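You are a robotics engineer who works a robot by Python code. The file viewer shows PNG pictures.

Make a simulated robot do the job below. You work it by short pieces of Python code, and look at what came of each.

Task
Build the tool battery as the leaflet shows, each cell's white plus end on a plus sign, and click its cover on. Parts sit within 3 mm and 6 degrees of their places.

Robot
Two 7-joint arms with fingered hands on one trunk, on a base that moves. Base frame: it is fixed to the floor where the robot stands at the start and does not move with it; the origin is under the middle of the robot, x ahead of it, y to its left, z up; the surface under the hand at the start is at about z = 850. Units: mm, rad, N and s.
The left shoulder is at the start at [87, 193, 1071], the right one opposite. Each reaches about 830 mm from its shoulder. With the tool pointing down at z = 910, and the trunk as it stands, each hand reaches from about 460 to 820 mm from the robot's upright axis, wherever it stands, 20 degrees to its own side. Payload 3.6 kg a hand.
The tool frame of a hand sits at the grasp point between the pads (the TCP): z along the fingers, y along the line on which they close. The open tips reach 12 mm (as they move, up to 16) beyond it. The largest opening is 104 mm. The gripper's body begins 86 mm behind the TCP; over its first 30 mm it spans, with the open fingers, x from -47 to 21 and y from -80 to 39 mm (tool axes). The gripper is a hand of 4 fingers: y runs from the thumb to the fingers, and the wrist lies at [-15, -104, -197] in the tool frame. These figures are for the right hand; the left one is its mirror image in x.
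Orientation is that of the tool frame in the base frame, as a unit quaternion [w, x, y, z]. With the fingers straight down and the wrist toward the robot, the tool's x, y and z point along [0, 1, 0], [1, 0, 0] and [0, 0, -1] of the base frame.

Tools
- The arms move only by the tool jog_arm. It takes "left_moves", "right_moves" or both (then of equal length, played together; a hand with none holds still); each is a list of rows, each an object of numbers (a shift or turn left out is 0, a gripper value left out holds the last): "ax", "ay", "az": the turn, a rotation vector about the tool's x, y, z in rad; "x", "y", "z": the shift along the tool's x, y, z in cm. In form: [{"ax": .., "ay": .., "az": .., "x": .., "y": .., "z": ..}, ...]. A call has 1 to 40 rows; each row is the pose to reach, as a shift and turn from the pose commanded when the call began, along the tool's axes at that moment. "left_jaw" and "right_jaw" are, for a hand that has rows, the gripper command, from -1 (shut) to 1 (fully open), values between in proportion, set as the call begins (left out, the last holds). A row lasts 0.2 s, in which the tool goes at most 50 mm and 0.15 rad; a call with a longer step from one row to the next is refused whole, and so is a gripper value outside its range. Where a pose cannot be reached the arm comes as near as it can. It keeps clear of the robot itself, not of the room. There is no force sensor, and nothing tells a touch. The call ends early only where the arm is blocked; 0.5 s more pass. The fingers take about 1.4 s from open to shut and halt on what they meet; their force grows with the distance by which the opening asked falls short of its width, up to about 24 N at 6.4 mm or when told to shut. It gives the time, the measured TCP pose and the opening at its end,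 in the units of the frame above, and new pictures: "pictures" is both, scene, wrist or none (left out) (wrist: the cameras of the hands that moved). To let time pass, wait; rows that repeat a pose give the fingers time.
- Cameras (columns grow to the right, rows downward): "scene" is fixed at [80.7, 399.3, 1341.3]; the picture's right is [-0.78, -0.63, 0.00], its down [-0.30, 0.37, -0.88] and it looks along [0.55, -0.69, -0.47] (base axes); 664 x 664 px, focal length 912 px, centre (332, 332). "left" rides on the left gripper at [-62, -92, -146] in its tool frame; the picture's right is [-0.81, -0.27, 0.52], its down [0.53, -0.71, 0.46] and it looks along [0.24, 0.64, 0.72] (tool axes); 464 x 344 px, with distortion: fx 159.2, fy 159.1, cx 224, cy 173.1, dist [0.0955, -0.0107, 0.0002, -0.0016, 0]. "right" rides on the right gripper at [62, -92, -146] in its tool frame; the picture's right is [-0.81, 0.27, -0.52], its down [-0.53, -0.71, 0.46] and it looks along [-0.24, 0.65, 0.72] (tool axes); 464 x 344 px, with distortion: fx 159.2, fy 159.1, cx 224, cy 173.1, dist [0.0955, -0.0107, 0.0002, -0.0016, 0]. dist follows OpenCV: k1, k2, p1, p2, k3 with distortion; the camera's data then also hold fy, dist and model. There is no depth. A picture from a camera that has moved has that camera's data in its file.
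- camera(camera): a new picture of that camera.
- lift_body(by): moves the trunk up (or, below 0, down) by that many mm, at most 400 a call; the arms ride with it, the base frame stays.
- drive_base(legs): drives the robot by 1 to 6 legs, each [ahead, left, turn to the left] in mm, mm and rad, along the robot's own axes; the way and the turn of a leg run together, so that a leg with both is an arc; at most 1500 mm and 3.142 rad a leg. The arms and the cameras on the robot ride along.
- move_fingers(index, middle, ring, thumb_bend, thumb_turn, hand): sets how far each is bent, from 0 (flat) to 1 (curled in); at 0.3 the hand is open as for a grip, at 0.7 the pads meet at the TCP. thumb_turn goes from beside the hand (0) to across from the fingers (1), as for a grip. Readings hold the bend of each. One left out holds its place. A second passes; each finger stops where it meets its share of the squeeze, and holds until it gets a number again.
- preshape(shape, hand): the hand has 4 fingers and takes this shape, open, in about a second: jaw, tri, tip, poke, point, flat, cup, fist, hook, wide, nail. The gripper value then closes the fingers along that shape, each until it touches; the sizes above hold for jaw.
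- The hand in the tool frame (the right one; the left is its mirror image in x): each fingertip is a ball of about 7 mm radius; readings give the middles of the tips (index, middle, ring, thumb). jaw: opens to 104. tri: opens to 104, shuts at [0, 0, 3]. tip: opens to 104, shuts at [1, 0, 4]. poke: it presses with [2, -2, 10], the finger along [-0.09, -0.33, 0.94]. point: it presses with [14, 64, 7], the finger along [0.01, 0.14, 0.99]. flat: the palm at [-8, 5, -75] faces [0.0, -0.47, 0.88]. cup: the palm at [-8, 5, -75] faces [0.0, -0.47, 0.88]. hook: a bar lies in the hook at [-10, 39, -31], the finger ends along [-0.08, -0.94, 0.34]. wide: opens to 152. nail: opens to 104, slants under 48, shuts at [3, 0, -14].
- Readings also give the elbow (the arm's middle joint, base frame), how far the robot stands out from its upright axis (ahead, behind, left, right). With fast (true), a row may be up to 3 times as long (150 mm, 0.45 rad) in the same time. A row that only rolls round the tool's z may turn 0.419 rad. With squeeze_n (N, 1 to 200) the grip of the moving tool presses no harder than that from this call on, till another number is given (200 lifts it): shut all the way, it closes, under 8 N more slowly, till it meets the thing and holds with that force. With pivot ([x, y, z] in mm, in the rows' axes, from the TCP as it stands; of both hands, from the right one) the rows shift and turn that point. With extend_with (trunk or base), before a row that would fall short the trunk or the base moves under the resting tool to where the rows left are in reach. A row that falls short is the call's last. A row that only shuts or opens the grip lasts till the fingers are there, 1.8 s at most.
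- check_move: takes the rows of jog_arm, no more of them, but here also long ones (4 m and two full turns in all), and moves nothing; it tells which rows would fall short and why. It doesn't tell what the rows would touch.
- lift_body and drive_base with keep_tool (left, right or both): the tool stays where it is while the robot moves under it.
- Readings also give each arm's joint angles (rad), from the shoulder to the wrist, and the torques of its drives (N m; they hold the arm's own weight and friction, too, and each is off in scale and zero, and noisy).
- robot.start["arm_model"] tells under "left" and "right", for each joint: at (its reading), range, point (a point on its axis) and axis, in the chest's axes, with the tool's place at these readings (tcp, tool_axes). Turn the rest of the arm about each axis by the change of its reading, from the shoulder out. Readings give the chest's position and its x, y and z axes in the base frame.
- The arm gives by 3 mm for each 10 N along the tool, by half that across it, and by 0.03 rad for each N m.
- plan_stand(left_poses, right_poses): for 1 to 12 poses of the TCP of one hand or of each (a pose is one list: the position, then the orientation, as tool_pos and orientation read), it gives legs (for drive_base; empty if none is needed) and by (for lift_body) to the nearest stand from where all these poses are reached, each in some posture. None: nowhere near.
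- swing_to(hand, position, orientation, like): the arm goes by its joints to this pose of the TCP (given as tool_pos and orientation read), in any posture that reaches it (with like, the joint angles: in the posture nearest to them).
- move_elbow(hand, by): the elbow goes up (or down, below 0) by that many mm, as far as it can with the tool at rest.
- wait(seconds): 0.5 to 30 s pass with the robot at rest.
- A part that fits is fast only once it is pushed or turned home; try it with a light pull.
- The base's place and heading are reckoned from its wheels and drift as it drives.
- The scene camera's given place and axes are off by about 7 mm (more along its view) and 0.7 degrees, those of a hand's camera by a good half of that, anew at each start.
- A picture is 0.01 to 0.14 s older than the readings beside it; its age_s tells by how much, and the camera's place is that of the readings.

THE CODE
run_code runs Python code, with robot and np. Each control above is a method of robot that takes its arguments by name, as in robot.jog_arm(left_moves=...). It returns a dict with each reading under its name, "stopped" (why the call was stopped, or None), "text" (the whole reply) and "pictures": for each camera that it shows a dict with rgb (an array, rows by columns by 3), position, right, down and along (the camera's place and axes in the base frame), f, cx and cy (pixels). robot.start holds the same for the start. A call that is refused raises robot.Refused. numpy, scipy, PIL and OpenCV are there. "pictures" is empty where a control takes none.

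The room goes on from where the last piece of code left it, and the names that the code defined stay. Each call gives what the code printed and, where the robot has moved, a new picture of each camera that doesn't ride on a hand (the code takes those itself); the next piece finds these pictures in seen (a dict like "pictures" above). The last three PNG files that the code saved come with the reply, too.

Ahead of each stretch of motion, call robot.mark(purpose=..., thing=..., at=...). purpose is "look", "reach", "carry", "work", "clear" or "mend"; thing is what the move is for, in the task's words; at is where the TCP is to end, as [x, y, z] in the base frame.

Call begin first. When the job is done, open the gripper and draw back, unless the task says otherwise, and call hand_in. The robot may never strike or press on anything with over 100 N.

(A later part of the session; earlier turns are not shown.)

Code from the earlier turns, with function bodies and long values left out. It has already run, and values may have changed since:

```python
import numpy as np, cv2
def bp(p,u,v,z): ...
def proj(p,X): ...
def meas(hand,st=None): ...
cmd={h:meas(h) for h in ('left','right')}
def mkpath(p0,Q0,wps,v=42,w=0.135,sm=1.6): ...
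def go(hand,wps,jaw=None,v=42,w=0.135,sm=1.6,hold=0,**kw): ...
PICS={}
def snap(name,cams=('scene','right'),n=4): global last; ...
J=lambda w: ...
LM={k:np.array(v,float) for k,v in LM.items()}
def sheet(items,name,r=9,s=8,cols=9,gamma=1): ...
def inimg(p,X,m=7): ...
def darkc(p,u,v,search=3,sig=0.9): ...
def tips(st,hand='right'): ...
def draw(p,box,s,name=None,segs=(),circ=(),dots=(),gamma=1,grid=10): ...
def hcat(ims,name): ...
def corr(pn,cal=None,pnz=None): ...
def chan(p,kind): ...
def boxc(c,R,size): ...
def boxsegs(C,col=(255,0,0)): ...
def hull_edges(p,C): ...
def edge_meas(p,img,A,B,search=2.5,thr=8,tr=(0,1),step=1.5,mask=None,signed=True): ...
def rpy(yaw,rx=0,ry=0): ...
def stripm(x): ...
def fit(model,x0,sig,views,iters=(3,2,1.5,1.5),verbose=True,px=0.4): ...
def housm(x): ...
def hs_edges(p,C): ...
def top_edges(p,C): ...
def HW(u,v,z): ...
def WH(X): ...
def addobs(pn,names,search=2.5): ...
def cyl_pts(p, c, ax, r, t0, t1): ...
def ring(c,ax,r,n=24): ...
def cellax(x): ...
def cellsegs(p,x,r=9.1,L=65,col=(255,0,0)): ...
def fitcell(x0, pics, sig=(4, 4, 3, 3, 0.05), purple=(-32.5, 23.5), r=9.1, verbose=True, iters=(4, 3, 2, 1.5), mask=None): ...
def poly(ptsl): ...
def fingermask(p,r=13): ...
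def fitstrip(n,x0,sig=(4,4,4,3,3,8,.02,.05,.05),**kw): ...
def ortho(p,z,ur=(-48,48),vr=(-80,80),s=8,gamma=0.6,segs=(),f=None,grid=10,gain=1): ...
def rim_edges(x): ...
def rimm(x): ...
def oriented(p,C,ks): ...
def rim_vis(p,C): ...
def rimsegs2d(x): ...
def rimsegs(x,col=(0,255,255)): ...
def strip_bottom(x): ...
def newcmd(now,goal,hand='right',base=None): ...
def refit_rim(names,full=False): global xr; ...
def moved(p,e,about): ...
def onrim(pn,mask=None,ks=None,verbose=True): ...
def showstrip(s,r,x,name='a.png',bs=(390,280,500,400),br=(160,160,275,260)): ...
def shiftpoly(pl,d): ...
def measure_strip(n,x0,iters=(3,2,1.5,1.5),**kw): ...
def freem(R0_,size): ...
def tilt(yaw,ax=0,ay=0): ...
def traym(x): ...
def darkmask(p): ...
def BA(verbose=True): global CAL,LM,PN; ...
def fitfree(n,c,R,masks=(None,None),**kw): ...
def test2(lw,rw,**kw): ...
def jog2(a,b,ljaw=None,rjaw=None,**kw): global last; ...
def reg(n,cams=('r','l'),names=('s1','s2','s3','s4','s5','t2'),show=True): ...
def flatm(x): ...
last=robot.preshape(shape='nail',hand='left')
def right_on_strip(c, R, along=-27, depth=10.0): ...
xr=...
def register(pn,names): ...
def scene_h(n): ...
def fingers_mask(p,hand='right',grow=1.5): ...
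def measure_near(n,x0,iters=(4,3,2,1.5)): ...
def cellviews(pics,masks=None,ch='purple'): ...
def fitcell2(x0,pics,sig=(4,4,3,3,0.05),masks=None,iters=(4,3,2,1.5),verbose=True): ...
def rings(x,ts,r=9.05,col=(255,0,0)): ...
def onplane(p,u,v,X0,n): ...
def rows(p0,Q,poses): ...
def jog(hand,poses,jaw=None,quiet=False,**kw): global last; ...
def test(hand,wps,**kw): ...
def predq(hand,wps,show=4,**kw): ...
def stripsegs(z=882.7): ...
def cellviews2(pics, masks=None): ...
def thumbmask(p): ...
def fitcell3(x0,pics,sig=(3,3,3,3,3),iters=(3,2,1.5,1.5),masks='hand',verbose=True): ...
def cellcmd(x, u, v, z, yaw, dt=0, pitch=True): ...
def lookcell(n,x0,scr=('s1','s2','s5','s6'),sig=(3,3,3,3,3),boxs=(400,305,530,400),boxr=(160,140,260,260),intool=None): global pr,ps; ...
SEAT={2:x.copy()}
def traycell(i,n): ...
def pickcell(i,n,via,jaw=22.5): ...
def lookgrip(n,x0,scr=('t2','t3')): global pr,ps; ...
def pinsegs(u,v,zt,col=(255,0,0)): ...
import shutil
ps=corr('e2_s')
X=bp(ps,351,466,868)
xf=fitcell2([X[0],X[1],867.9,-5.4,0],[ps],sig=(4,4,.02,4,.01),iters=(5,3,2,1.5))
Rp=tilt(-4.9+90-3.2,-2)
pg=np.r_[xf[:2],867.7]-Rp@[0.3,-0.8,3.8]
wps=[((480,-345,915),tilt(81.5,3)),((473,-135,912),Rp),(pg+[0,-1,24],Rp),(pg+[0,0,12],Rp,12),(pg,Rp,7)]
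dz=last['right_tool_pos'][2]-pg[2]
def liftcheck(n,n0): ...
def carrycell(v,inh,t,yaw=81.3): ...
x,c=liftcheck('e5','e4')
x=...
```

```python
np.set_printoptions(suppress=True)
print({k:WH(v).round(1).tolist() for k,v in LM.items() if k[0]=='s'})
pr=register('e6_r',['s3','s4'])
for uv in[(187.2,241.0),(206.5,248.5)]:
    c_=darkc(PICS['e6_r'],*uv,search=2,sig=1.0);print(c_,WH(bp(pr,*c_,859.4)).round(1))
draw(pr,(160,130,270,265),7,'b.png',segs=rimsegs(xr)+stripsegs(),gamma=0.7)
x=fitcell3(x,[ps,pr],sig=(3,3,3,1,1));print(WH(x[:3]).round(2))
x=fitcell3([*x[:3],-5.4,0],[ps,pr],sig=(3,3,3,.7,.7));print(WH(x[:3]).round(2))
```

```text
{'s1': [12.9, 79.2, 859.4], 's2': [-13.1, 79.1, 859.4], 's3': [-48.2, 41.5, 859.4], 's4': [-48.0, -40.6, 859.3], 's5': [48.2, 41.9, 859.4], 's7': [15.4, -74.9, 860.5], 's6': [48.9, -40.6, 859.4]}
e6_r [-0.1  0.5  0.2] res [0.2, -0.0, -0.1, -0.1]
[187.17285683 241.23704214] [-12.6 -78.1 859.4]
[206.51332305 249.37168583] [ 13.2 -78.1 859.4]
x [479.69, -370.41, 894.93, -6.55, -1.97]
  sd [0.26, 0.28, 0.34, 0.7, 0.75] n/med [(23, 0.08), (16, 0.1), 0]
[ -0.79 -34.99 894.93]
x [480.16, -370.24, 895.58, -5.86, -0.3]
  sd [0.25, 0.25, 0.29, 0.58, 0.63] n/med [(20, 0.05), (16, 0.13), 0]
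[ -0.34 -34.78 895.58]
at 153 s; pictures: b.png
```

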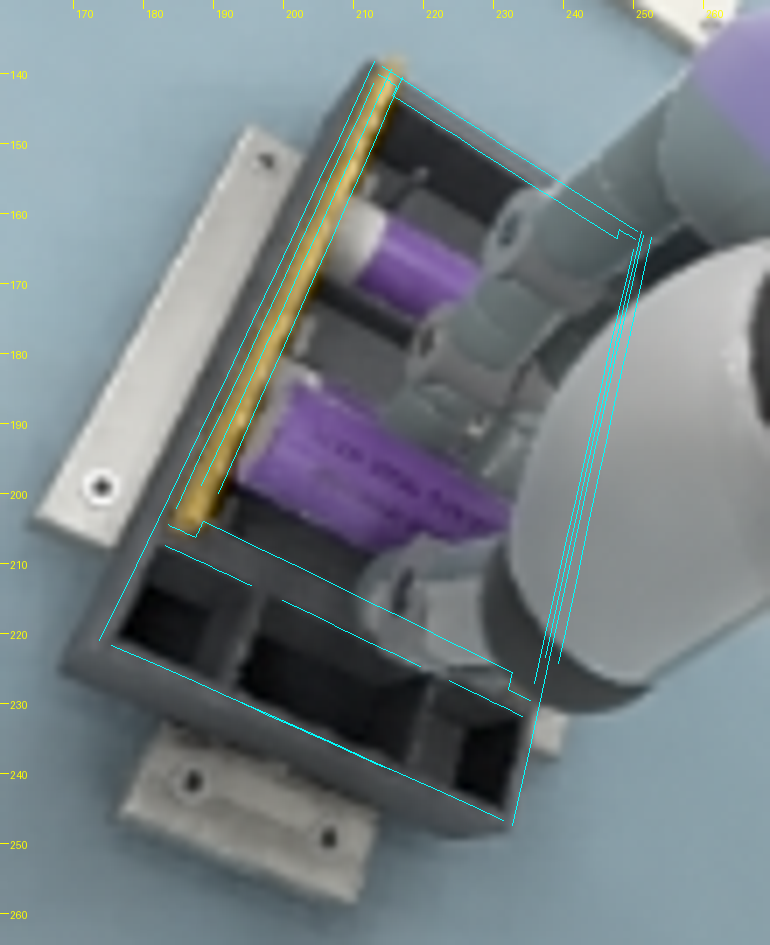

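```python
LM['s7']=HW(13.2,-78.1,859.4);LM['s8']=HW(-12.7,-78.1,859.4)
xa=np.array([*HW(-0.45,-34.8,895.4),-5.8,0])
g1=cellcmd(xa,0,-33.9,892,-5.4,pitch=False,dt=0.5);g=cellcmd(xa,0,-33.9,880.8,-5.4,pitch=False,dt=2)
go('right',[(*g1,4),(*g,4.5)],sm=1.0)
x=lookcell('e7',[*HW(0,-33.9,880.8),-5.4,0],scr=('s3','s4','s7','s8'),sig=(1,1,1,.7,.7),boxs=(430,275,560,385),boxr=(160,120,270,250))
```

```text
t=154.9 stop=None pos=[ 481.7 -366.7  885.3] err=[0.4 0.9 1.9] roterr=[-0.21 -0.07  0.15] yaw=81.8 w=11.9
  q [2.232, 1.302, -1.609, 1.524, 2.094, -1.41, -1.241] tq [10.92, -0.1, 7.05, 1.52, 0.42, 0.03, 0.07] elb [195.1, -482.4, 1085.1] chest [69.3, -0.4, 1087.5]
  tips [[7.7, 12.2, 3.9], [-8.2, 14.2, 4.2], [-25.9, -4.4, -65.5], [-0.5, -15.8, 2.9]] [0.66, 0.65, 1.0, 0.65, 1.0]
e7_r [-0.6 -0.4 -0.6] res [-0.1, 0.1, 0.1, 0.1, -0.2, -0.1, 0.0, -0.1]
x [480.76, -368.61, 882.77, -5.32, -0.63]
  sd [0.26, 0.24, 0.3, 0.57, 0.63] n/med [(16, 0.21), (17, 0.1), 0]
housing [  0.1  -33.1  882.77] tool [ 0.7 -1.7  2.7] [-0.999  0.051  0.007]
at 155 s; pictures: scene, a.png, b.png
```

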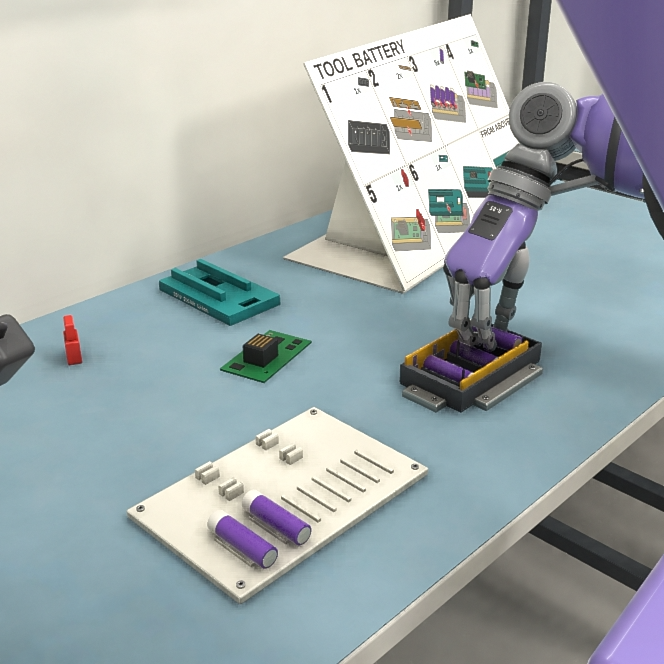

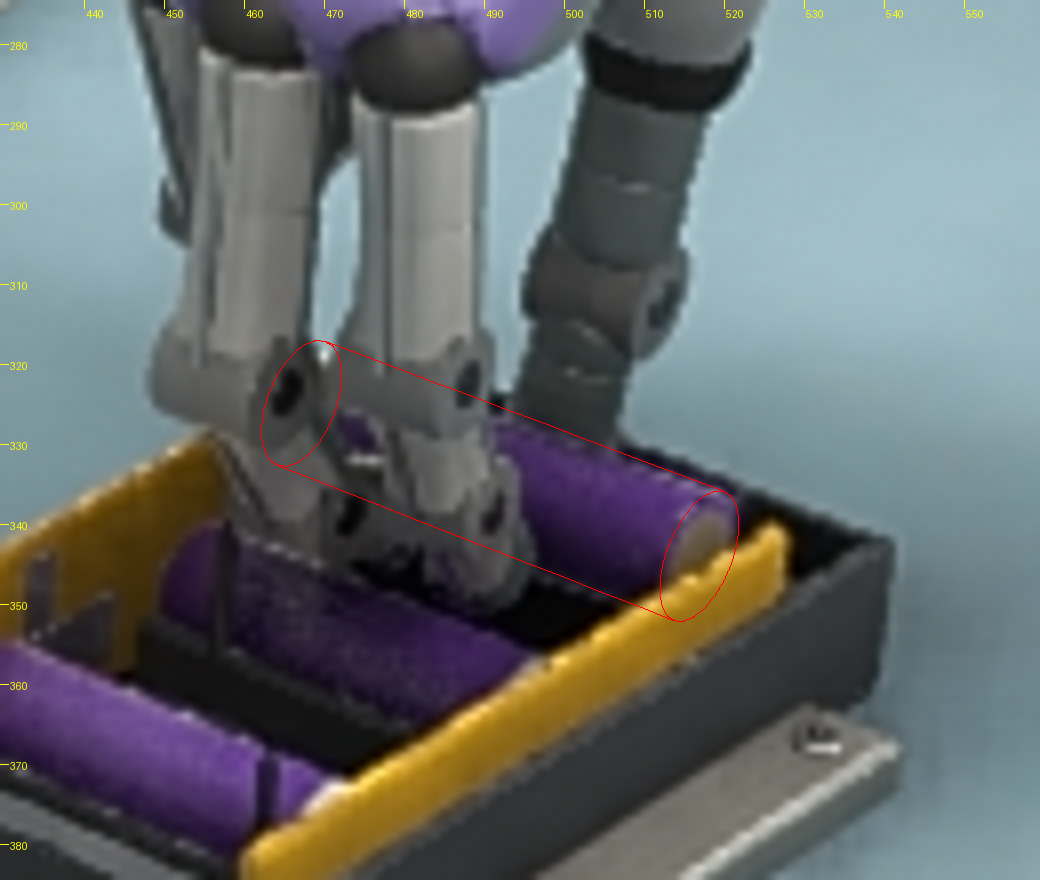

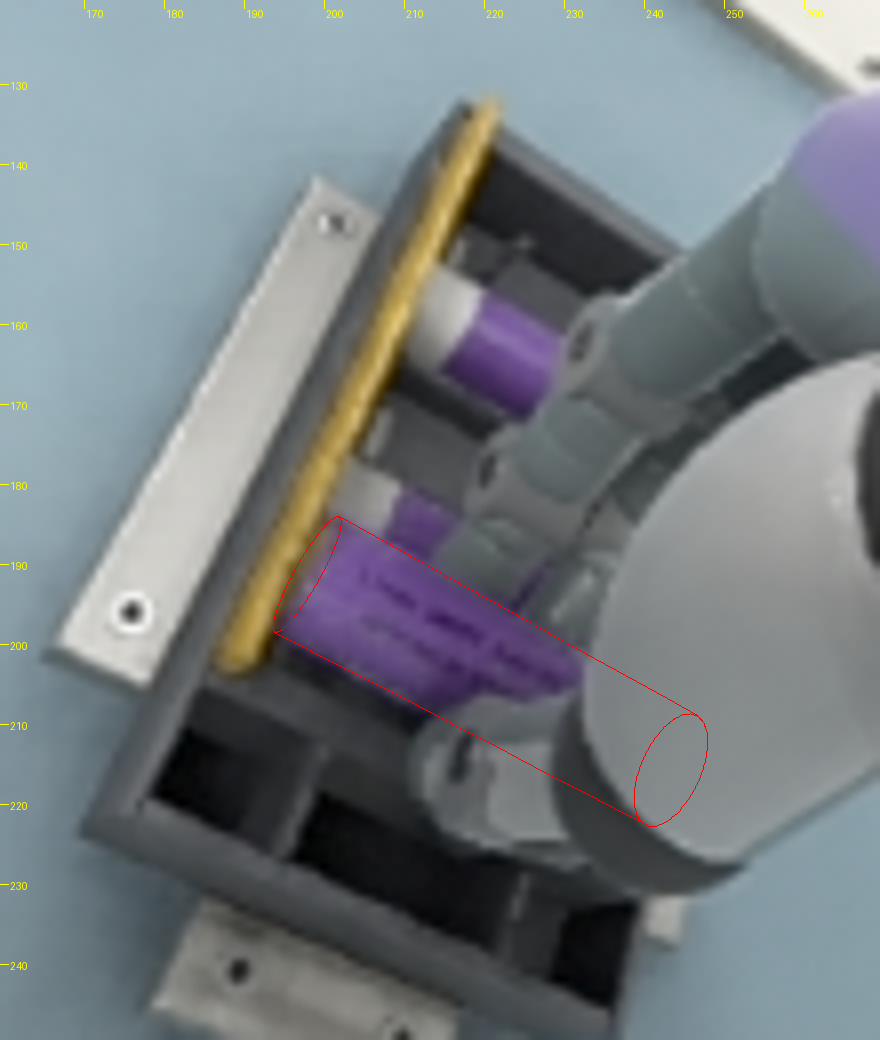

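```python
p,R=cmd['right'];p=p+[0,-0.6,-1.8]
jog('right',[(p,R)],quiet=True)
robot.mark(purpose='clear',thing='cell',at=(p+[0,0,24]).tolist())
jog('right',[(p,R)]*2+mkpath(p,R,[(p+[0,0,24],R,12)],sm=1.0),jaw=J(22))
x=lookcell('e8',[*HW(0,-34.1,863),-5.4,0],scr=('s3','s4','s7','s8'),sig=(1,2,3,1,1),boxs=(430,275,560,385),boxr=(160,120,270,250))
```

```text
t=157.7 stop=None pos=[ 483.3 -369.8  906.2] err=[ 2.  -1.6  0.6] roterr=[-0.21 -0.07  0.15] yaw=81.8 w=21.3
  q [2.258, 1.293, -1.578, 1.501, 2.096, -1.466, -1.222] tq [11.02, -0.69, 6.48, 1.43, 0.32, -0.05, -0.02] elb [199.4, -486.1, 1087.7] chest [69.3, -0.3, 1087.5]
  tips [[8.4, 18.0, 3.8], [-7.9, 17.9, 4.4], [-24.5, -7.5, -56.4], [-0.6, -19.9, 3.0]] [0.61, 0.61, 0.96, 0.62, 1.0]
e8_r [-1.1  1.1 -0.3] res [0.1, 0.1, -0.1, 0.2, -0.2, -0.2, 0.0, -0.2]
x [480.61, -369.72, 863.29, -5.23, -0.62]
  sd [0.28, 0.14, 0.12, 0.55, 0.46] n/med [(19, 0.11), (16, 0.04), (6, 0.11)]
housing [  0.05 -34.22 863.29] tool [ 2.8  4.3 42.7] [-0.999  0.052  0.007]
at 158 s; pictures: scene, a.png, b.png
```

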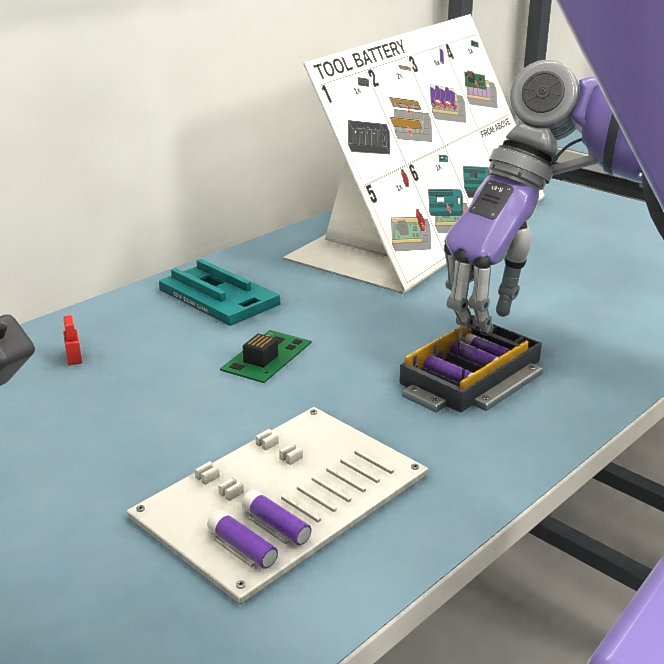

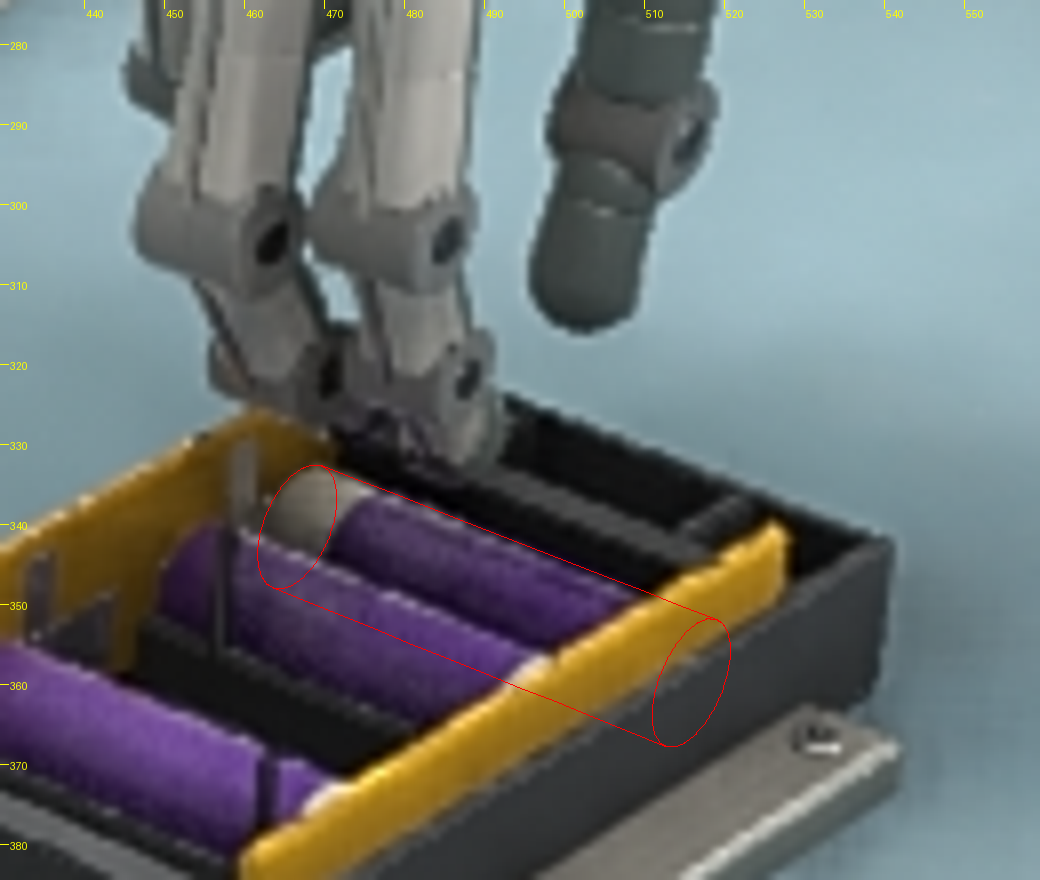

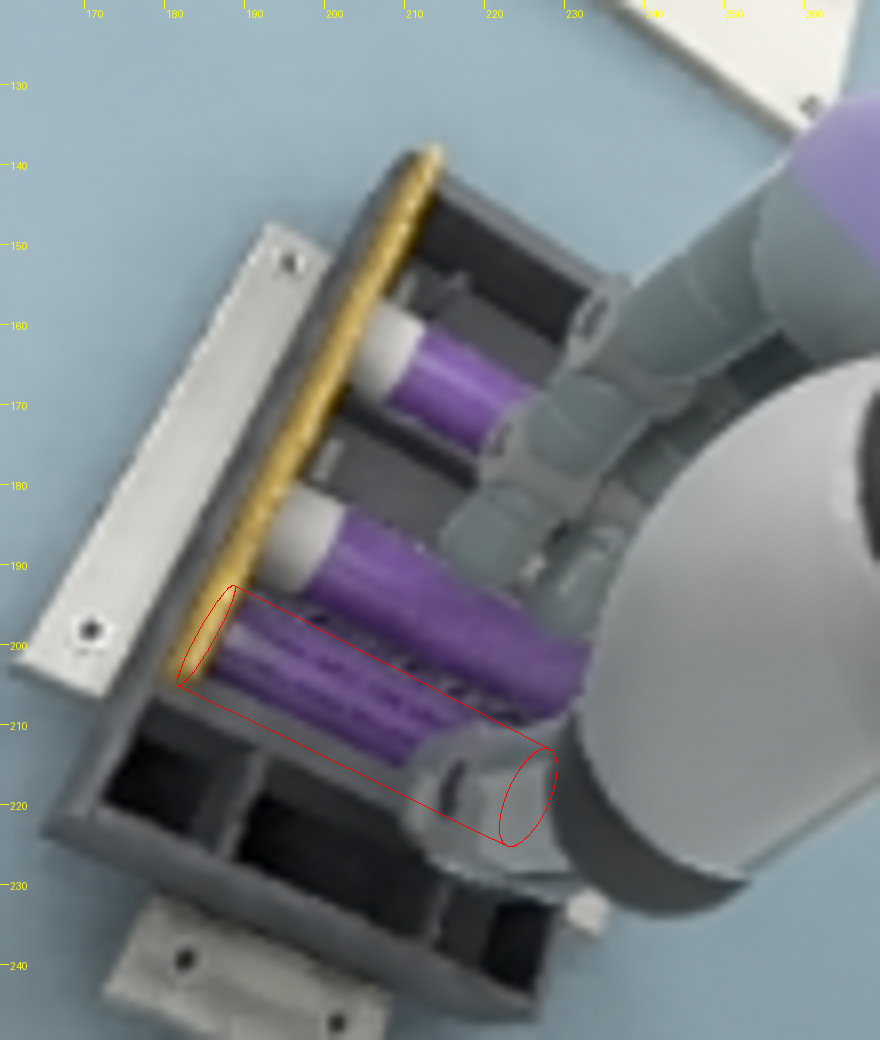

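```python
SEAT[5]=x.copy()
def pickcell(i,n,via,jaw=22.5,t=-6.5,zc=4.2):
    x=traycell(i,n);Rp=tilt(x[3]+90-3.2,t);pg=np.r_[x[:2],867.7]-Rp@[0.3,-0.8,zc]
    wps=via+[(pg+[0,-1,27],Rp),(pg+[0,0,12],Rp,12),(pg,Rp,7)]
    test('right',wps)
    robot.mark(purpose='reach',thing='cell',at=pg.tolist())
    go('right',wps,jaw=J(jaw),sm=1.3)
    dz=last['right_tool_pos'][2]-pg[2]
    if dz<2.0: jog('right',[cmd['right']],jaw=-1,squeeze_n=10)
    else: print('stands high',dz)
    return x
x=pickcell(1,'e8',[((481,-345,916),tilt(81.5,4)),((474,-45,914),tilt(81.5,-6))])
x=lookgrip('f1',x,scr=('t2','t3'))
hcat([draw(PICS[n],(190,165,255,240),6,gamma=.8) for n in ('e1_r','e4_r','f1_r')],'b.png')
```

```text
x [473.27, -16.09, 868.0, -5.25, -0.0]
  sd [0.1, 0.07, 0.02, 0.19, 0.01] n/med [(83, 0.12)]
14 rows: every row is in reach
t=160.7 stop=None pos=[472.8 -16.8 873.3] err=[-0.8 -1.   1.3] roterr=[ 0.04 -0.09 -0.05] yaw=81.5 w=20.9
  q [2.22, 0.789, -1.7, 1.944, 1.847, -0.75, -0.4] tq [12.89, 1.2, 6.14, 1.88, -0.07, 0.38, 0.03] elb [325.3, -395.0, 1084.7] chest [69.7, -0.2, 1086.1]
  tips [[9.2, 18.2, 3.8], [-8.6, 17.4, 4.4], [-24.9, -7.1, -55.4], [-0.6, -19.9, 3.0]] [0.61, 0.62, 0.95, 0.62, 1.0]
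t=161.6 stop=None pos=[472.6 -16.8 873. ] err=[-1. -1.  1.] roterr=[-0.07 -0.09 -0.05] yaw=81.5 w=9.9
  q [2.22, 0.789, -1.7, 1.944, 1.845, -0.752, -0.398] tq [13.62, 0.77, 5.99, 1.48, -0.04, 0.24, 0.02] elb [325.6, -395.0, 1084.1] chest [69.7, -0.1, 1086.1]
  tips [[9.5, 11.7, 4.0], [-7.0, 14.4, 3.1], [-24.5, -7.2, -57.2], [-0.3, -16.2, 4.1]] [0.65, 0.65, 0.96, 0.66, 1.0]
Traceback (most recent call last):
  File "code108", line 17, in lookgrip
    snap(n,('scene','right'));pr=register(n+'_r',list(scr));ps=corr(n+'_s')
                                 ~~~~~~~~^^^^^^^^^^^^^^^^^^
  File "code78", line 12, in register
    s=least_squares(f,np.zeros(6),x_scale=[.002]*3+[1]*3);PN[pn]=s.x
  File "code78", line 11, in f
    c=corr(pn,CAL,{pn:e});return np.r_[((proj(c,[LM[k] for k,_ in it])-[u for _,u in it])/0.25).ravel(),e/[d(.13),d(.13),d(.13),.8,.8,.5]]
                                         ~~~~^^^^^^^^^^^^^^^^^^^^^^^^^
  File "code2", line 27, in proj
    Y=(X-np.array(p['position']))@Rc(p)
       ~^~~~~~~~~~~~~~~~~~~~~~~~
ValueError: operands could not be broadcast together with shapes (1,0) (3,)
at 162 s; pictures: scene
```

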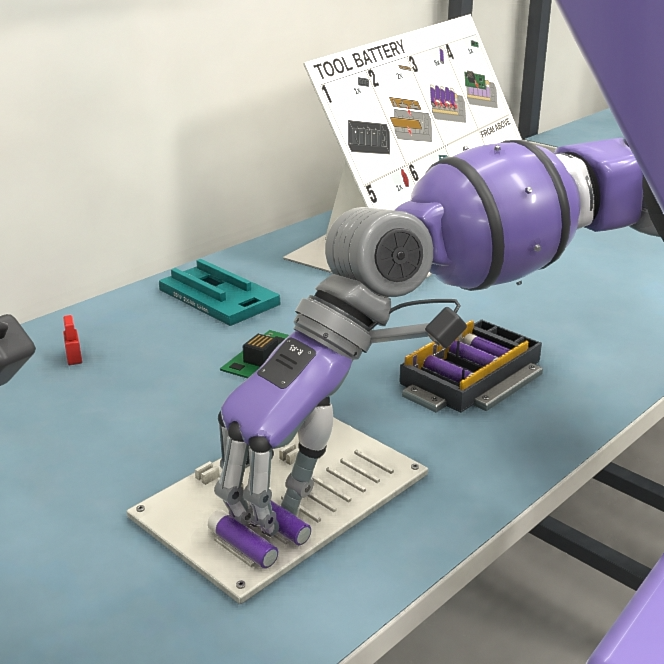

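```python
def lookgrip(n,x0,scr=('t4',)):
    global ps,pr
    snap(n,('scene','right'))
    try: pr=register(n+'_r',list(scr))
    except ValueError: pr=corr(n+'_r')
    ps=corr(n+'_s')
    pp,R=meas('right');x=fitcell3(x0,[ps,pr]);print('tool',(R.T@(x[:3]-pp)).round(1),(R.T@cellax(x)).round(3))
    u,v=proj(ps,x[:3])[0].astype(int);T=tips(last)
    hcat([draw(ps,(u-50,v-60,u+50,v+40),6,segs=cellsegs(ps,x,r=9,L=64)),draw(pr,(170,150,270,250),6,segs=cellsegs(pr,x,r=9,L=64))],'a.png')
    return x
robot.mark(purpose='carry',thing='cell',at=HW(0,9.9,883).tolist())
x,c=liftcheck('f2','f1')
if 8<last['right_grip_width']<13.5 and c[2]<6.3:
    carrycell(10.1,[c[0],-0.8,4.6],0)
    x=lookcell('f3',[*HW(0,10,894.5),-5.4,0],scr=('s3','s4','s7','s8'),sig=(3,3,3,.7,.7),boxs=(405,285,535,395),boxr=(150,130,270,270))
```

```text
t=163.0 stop=None pos=[472.4 -17.1 899.5] err=[-1.2 -0.3  1.5] roterr=[-0.18 -0.08  0.06] yaw=81.6 w=11.0
  q [2.257, 0.789, -1.66, 1.943, 1.881, -0.805, -0.384] tq [14.77, 0.38, 7.64, 0.92, 0.12, 0.49, 0.06] elb [323.4, -390.6, 1093.7] chest [70.0, -0.0, 1086.1]
  tips [[8.6, 13.8, 3.3], [-8.8, 12.5, 4.0], [-24.8, -4.9, -66.2], [0.5, -15.2, 3.5]] [0.65, 0.65, 1.0, 0.66, 1.0]
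f2_r [1.2 0.8 0.4] res [0.3, -0.1]
x [474.03, -16.11, 893.04, -6.44, 0.49]
  sd [0.33, 0.23, 0.31, 0.67, 0.82] n/med [(37, 0.16), (14, 0.09), 0]
tool [-1.5  0.5  6.6] [-0.999  0.034 -0.003]
at 163 s; pictures: scene, a.png, c.png
```

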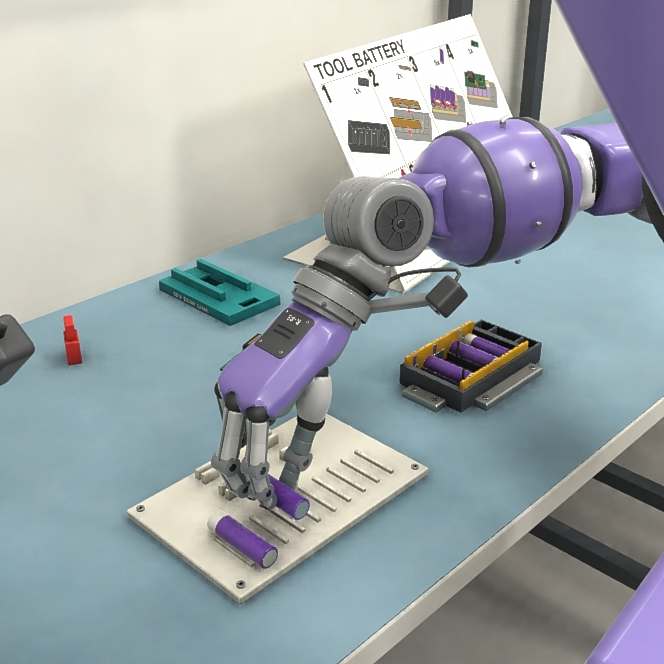

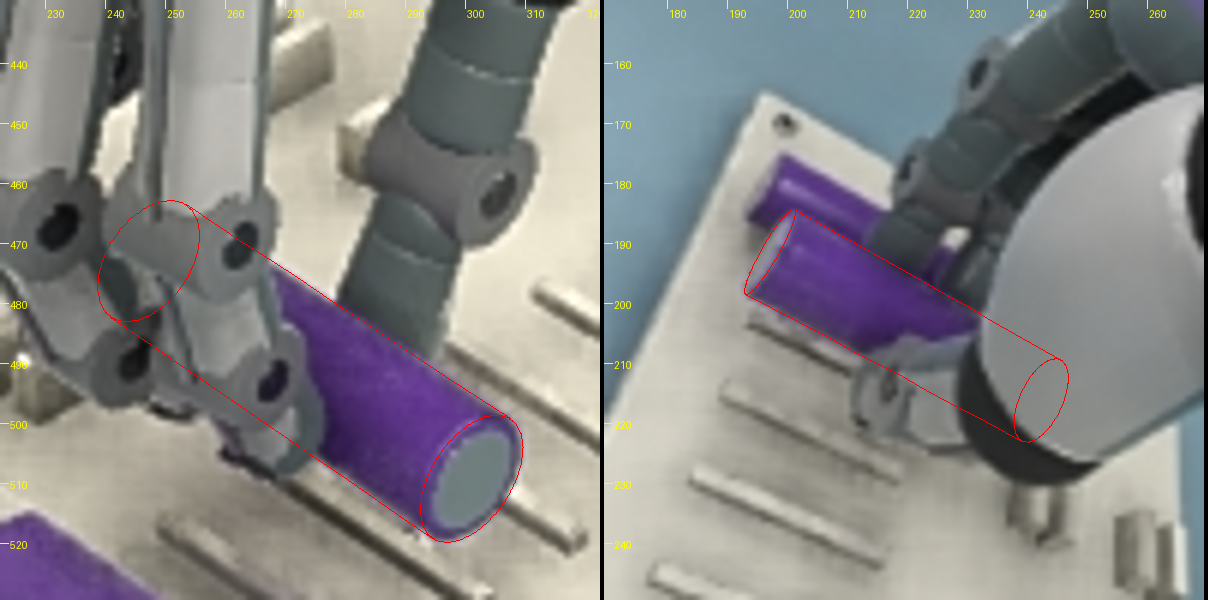

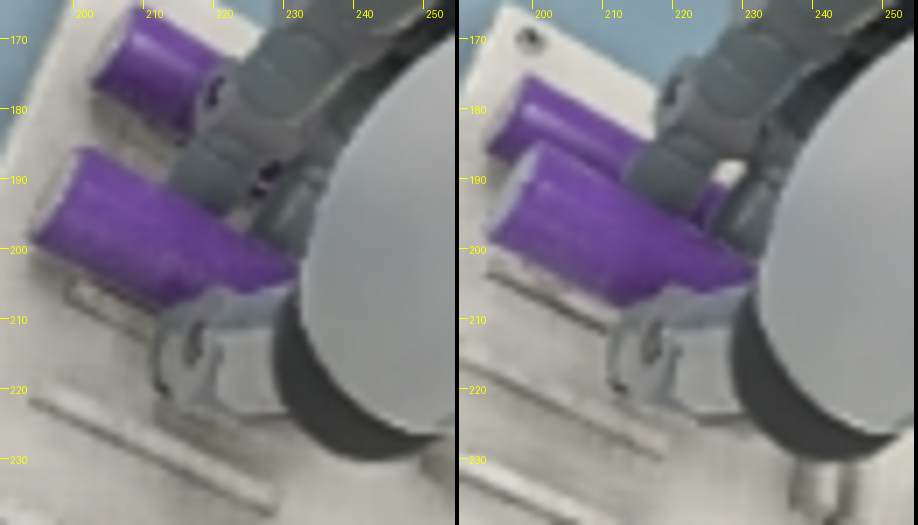

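```python
carrycell(10.1,[-0.4,-0.8,5.5],0,yaw=81.8)
x=lookcell('f3',[*HW(0,10,894.5),-5.4,0],scr=('s3','s4','s7','s8'),sig=(3,3,3,.7,.7),boxs=(405,285,535,395),boxr=(150,130,270,270))
```

```text
13 rows: every row is in reach
t=166.0 stop=None pos=[ 483.9 -325.8  897.6] err=[-0.5 -1.1 -1.7] roterr=[ 0.24  0.1  -0.06] yaw=81.7 w=11.0
  q [2.185, 1.288, -1.546, 1.573, 2.176, -1.356, -1.194] tq [11.62, 1.38, 7.1, 1.25, 0.44, -0.06, 0.02] elb [200.1, -482.5, 1082.4] chest [68.6, 0.0, 1088.6]
  tips [[8.6, 13.8, 3.3], [-8.8, 12.5, 4.0], [-25.1, -4.2, -66.8], [0.5, -15.2, 3.5]] [0.65, 0.65, 1.0, 0.66, 1.0]
f3_r [-1.5  0.2 -0.3] res [0.1, 0.0, -0.1, 0.1, -0.1, -0.1, 0.0, -0.0]
x [484.75, -325.82, 892.62, -5.98, -0.2]
  sd [0.24, 0.26, 0.31, 0.58, 0.62] n/med [(15, 0.08), (20, 0.22), 0]
housing [  0.05   9.87 892.62] tool [-0.9  0.1  5. ] [-0.999  0.04   0.001]
at 166 s; pictures: scene, a.png, b.png
```

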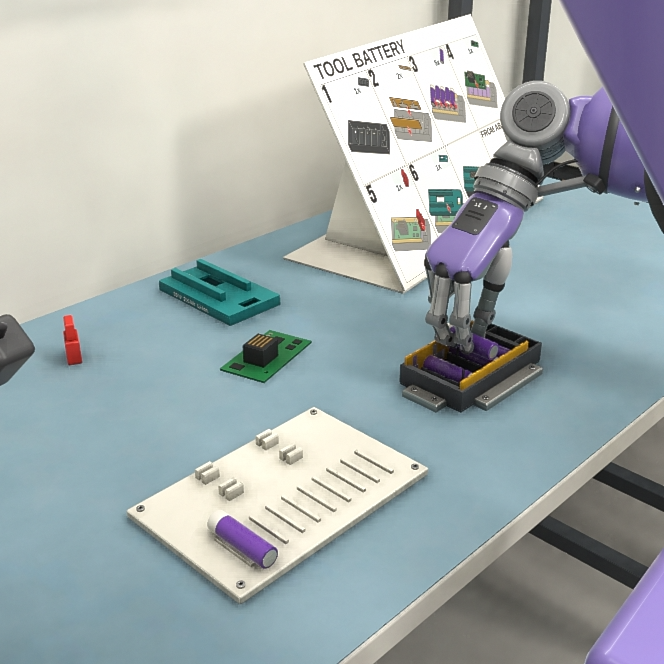

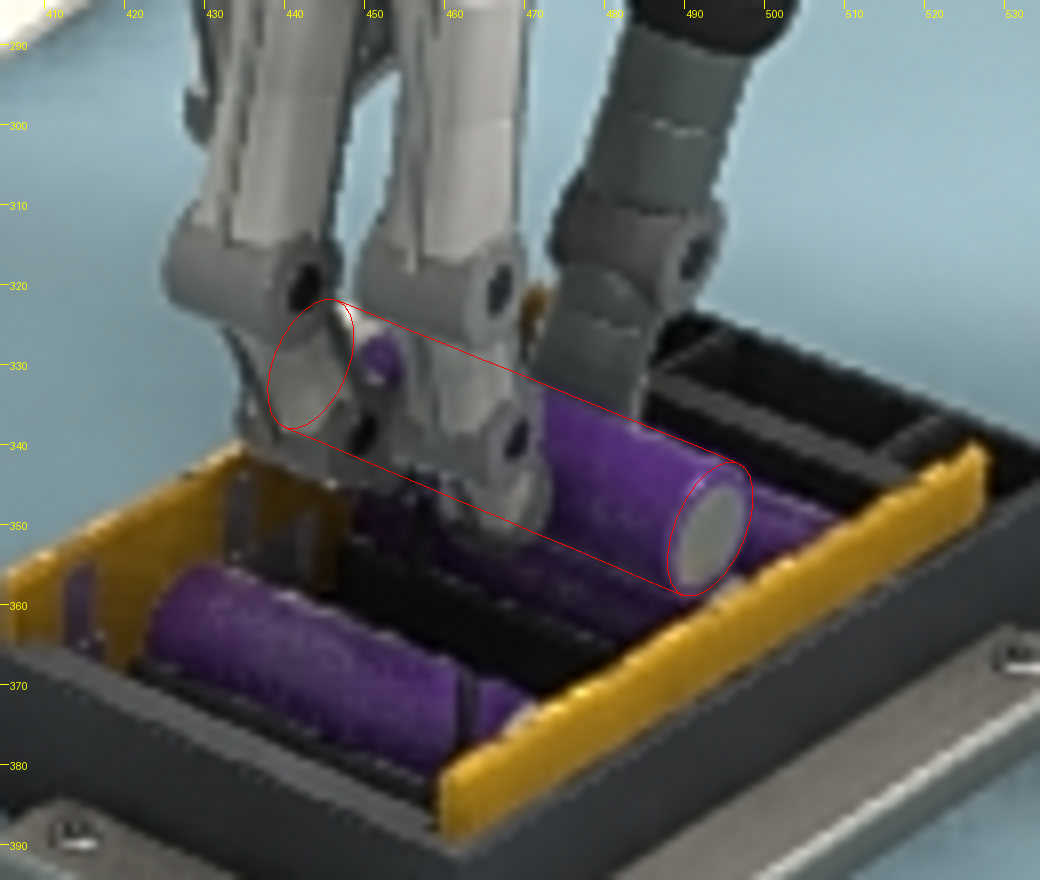

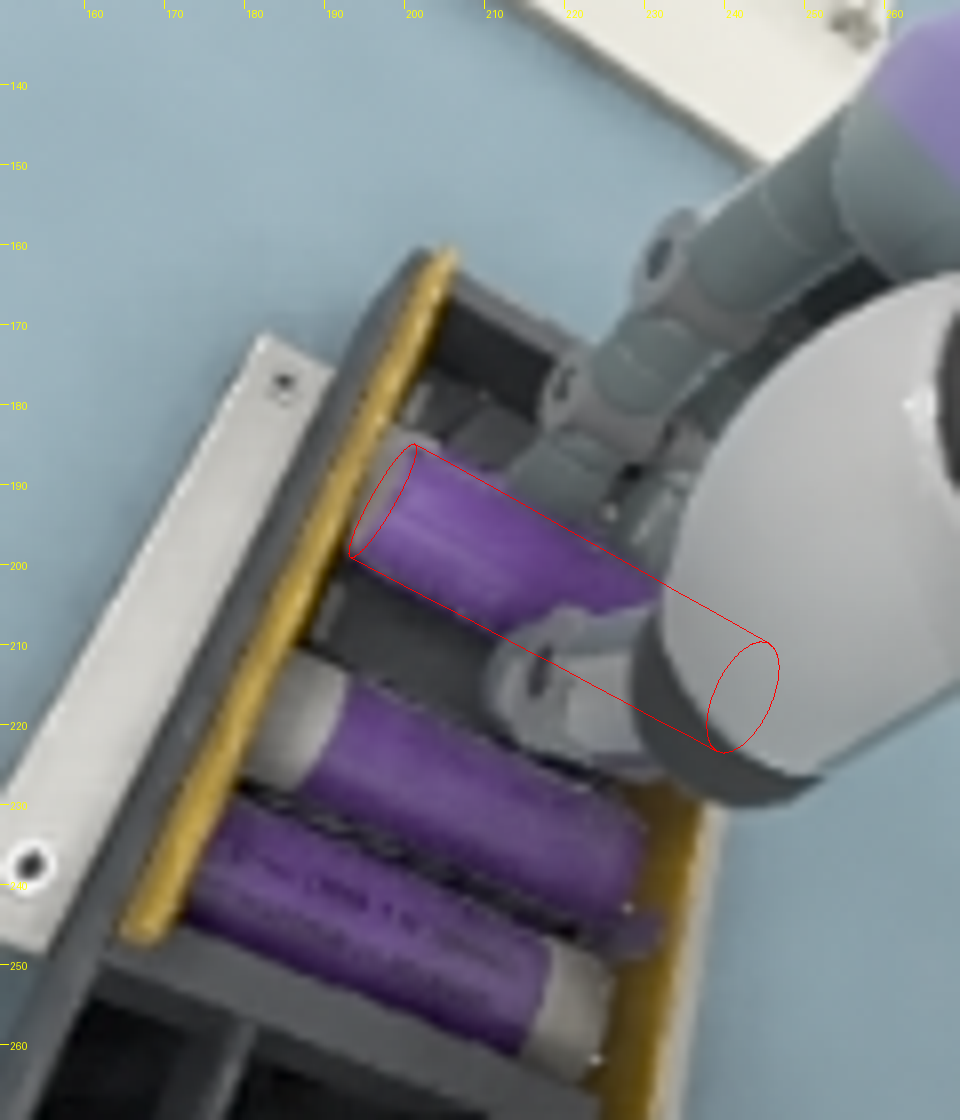

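```python
xa=np.array(x);xa[3]=-5.8
g1=cellcmd(xa,0,10.3,889,-5.4,pitch=False);g=cellcmd(xa,0,10.3,877.3,-5.4,pitch=False)
go('right',[(*g1,4),(*g,4.5)],sm=1.0)
x=lookcell('f4',[*HW(0,10.3,877.5),-5.4,0],scr=('s3','s4','s7','s8'),sig=(1,1,1.5,.7,.7),boxs=(405,285,535,395),boxr=(150,130,270,270))
```

```text
t=167.4 stop=None pos=[ 485.4 -324.9  884.5] err=[ 1.  -0.6  0.5] roterr=[0.24 0.21 0.  ] yaw=82.2 w=11.0
  q [2.154, 1.286, -1.552, 1.573, 2.173, -1.332, -1.218] tq [11.26, 1.53, 7.0, 1.49, 0.52, 0.12, 0.03] elb [198.8, -485.0, 1076.9] chest [68.6, 0.0, 1088.6]
  tips [[8.6, 13.8, 3.3], [-8.8, 12.5, 4.0], [-25.1, -4.2, -66.8], [0.5, -15.2, 3.5]] [0.65, 0.65, 1.0, 0.66, 1.0]
f4_r [-0.4  1.2 -0.2] res [0.1, 0.1, 0.0, 0.0, -0.1, -0.1, -0.0, -0.1]
x [485.18, -324.81, 879.23, -5.75, -0.24]
  sd [0.27, 0.25, 0.31, 0.58, 0.64] n/med [(14, 0.14), (19, 0.12), 0]
housing [  0.38  10.92 879.23] tool [0.2 0.  5.3] [-0.999  0.036  0.   ]
at 167 s; pictures: scene, a.png, b.png
```

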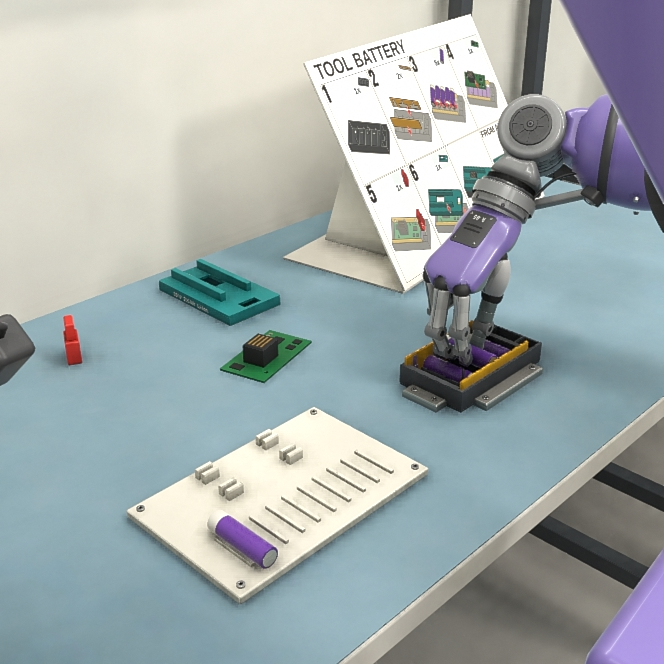

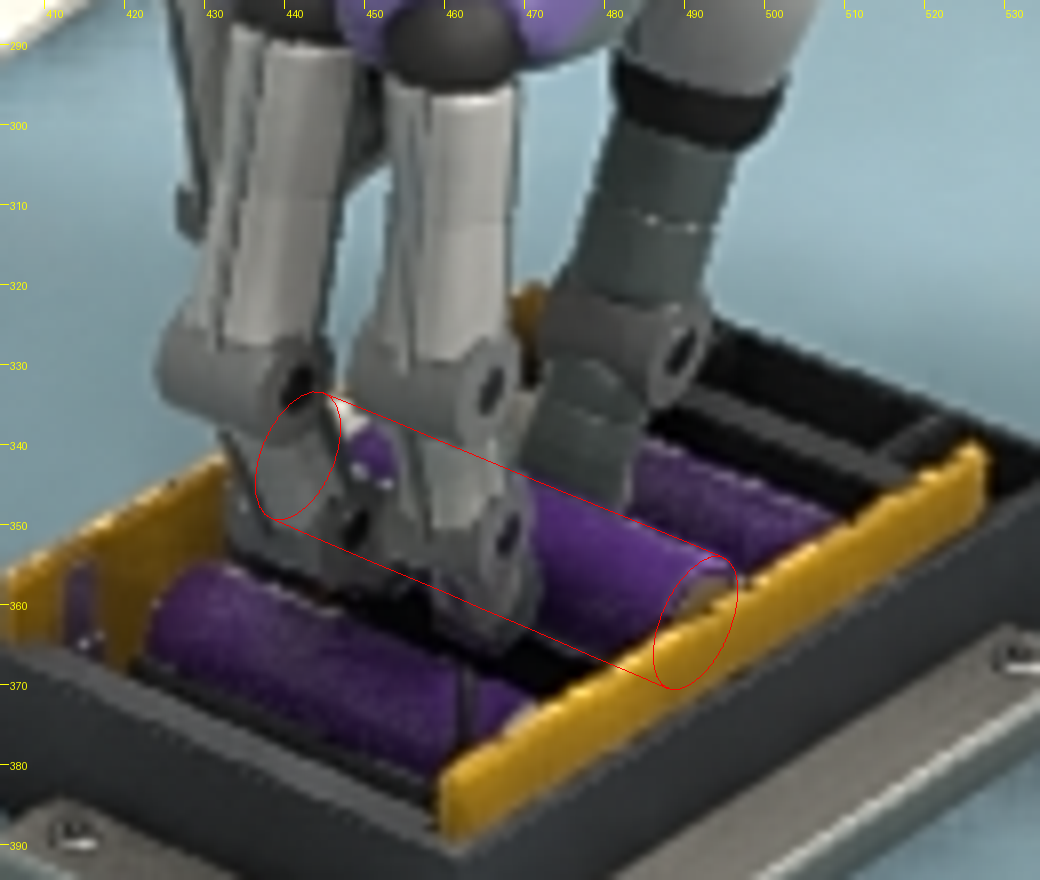

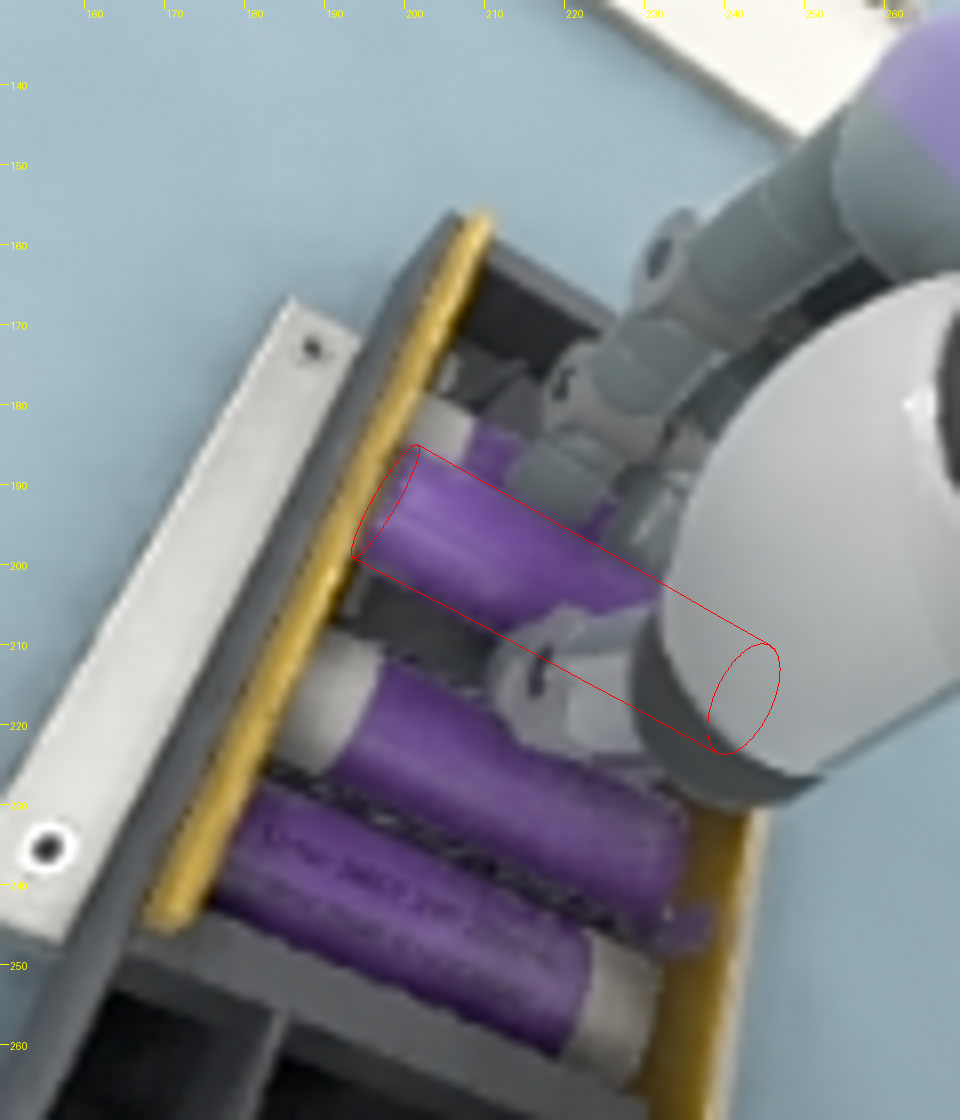

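```python
p,R=cmd['right'];p=p+[-0.3,-0.7,-1.5]
jog('right',[(p,R)],quiet=True)
robot.mark(purpose='clear',thing='cell',at=(p+[0,0,24]).tolist())
jog('right',[(p,R)]*2+mkpath(p,R,[(p+[0,0,24],R,12)],sm=1.0),jaw=J(22))
x=lookcell('f5',[*HW(0,9.9,863),-5.4,0],scr=('s3','s4','s7','s8'),sig=(1,2,3,1,1),boxs=(405,285,535,395),boxr=(150,130,270,270))
SEAT[3]=x.copy();shutil.copy('a.png','c.png')
if x[2]<864.3 and abs(x[4])<1.5:
    x=pickcell(0,'f5',[((484,-300,916),tilt(81.8,0)),((477,-10,914),tilt(81.5,-3))],t=-3,zc=4.2)
    x=lookgrip('g1',x)
```

```text
t=170.3 stop=None pos=[ 483.2 -325.8  906.1] err=[-0.9 -0.8 -0.4] roterr=[0.24 0.21 0.  ] yaw=82.2 w=22.6
  q [2.183, 1.286, -1.518, 1.569, 2.175, -1.384, -1.187] tq [11.41, 1.31, 6.99, 1.68, 0.45, 0.0, 0.08] elb [200.5, -483.8, 1081.7] chest [68.6, 0.0, 1088.6]
  tips [[8.8, 17.9, 4.5], [-8.0, 18.0, 3.3], [-25.5, -7.2, -56.2], [-0.1, -19.5, 3.1]] [0.61, 0.61, 0.95, 0.61, 1.0]
f5_r [-0.3  0.1 -0.6] res [0.1, 0.3, -0.1, 0.1, -0.2, -0.1, 0.1, -0.1]
x [485.49, -325.3, 862.46, -5.97, 0.04]
  sd [0.28, 0.2, 0.15, 0.58, 0.5] n/med [(18, 0.09), (15, 0.07), (6, 0.18)]
housing [  0.74  10.46 862.46] tool [-2.4  0.6 43.6] [-0.999  0.032 -0.005]
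x [476.61, 19.67, 868.0, -5.47, -0.0]
  sd [0.09, 0.05, 0.02, 0.15, 0.01] n/med [(101, 0.14)]
13 rows: every row is in reach
t=173.9 stop=None pos=[475.9  20.8 874. ] err=[-1.1  0.6  2.1] roterr=[ 0.22  0.1  -0.04] yaw=81.3 w=22.2
  q [2.253, 0.641, -1.716, 1.883, 1.78, -0.777, -0.262] tq [14.85, 0.55, 7.05, 1.03, -0.08, 0.55, 0.07] elb [352.5, -357.2, 1096.4] chest [68.9, -0.9, 1086.8]
  tips [[8.8, 17.9, 4.5], [-8.0, 18.0, 3.3], [-25.9, -6.2, -55.7], [-0.1, -19.5, 3.1]] [0.61, 0.62, 0.95, 0.62, 1.0]
stands high 2.063887189036336
g1_r [0.5 0.6 0.2] res [0.1, -0.1]
x [476.87, 19.15, 867.15, -5.58, -0.61]
  sd [0.21, 0.09, 0.12, 0.28, 0.38] n/med [(49, 0.16), (34, 0.1), 0]
tool [-1.2 -1.9  6.8] [-0.998  0.054  0.011]
at 174 s; pictures: scene, b.png, c.png, a.png
```

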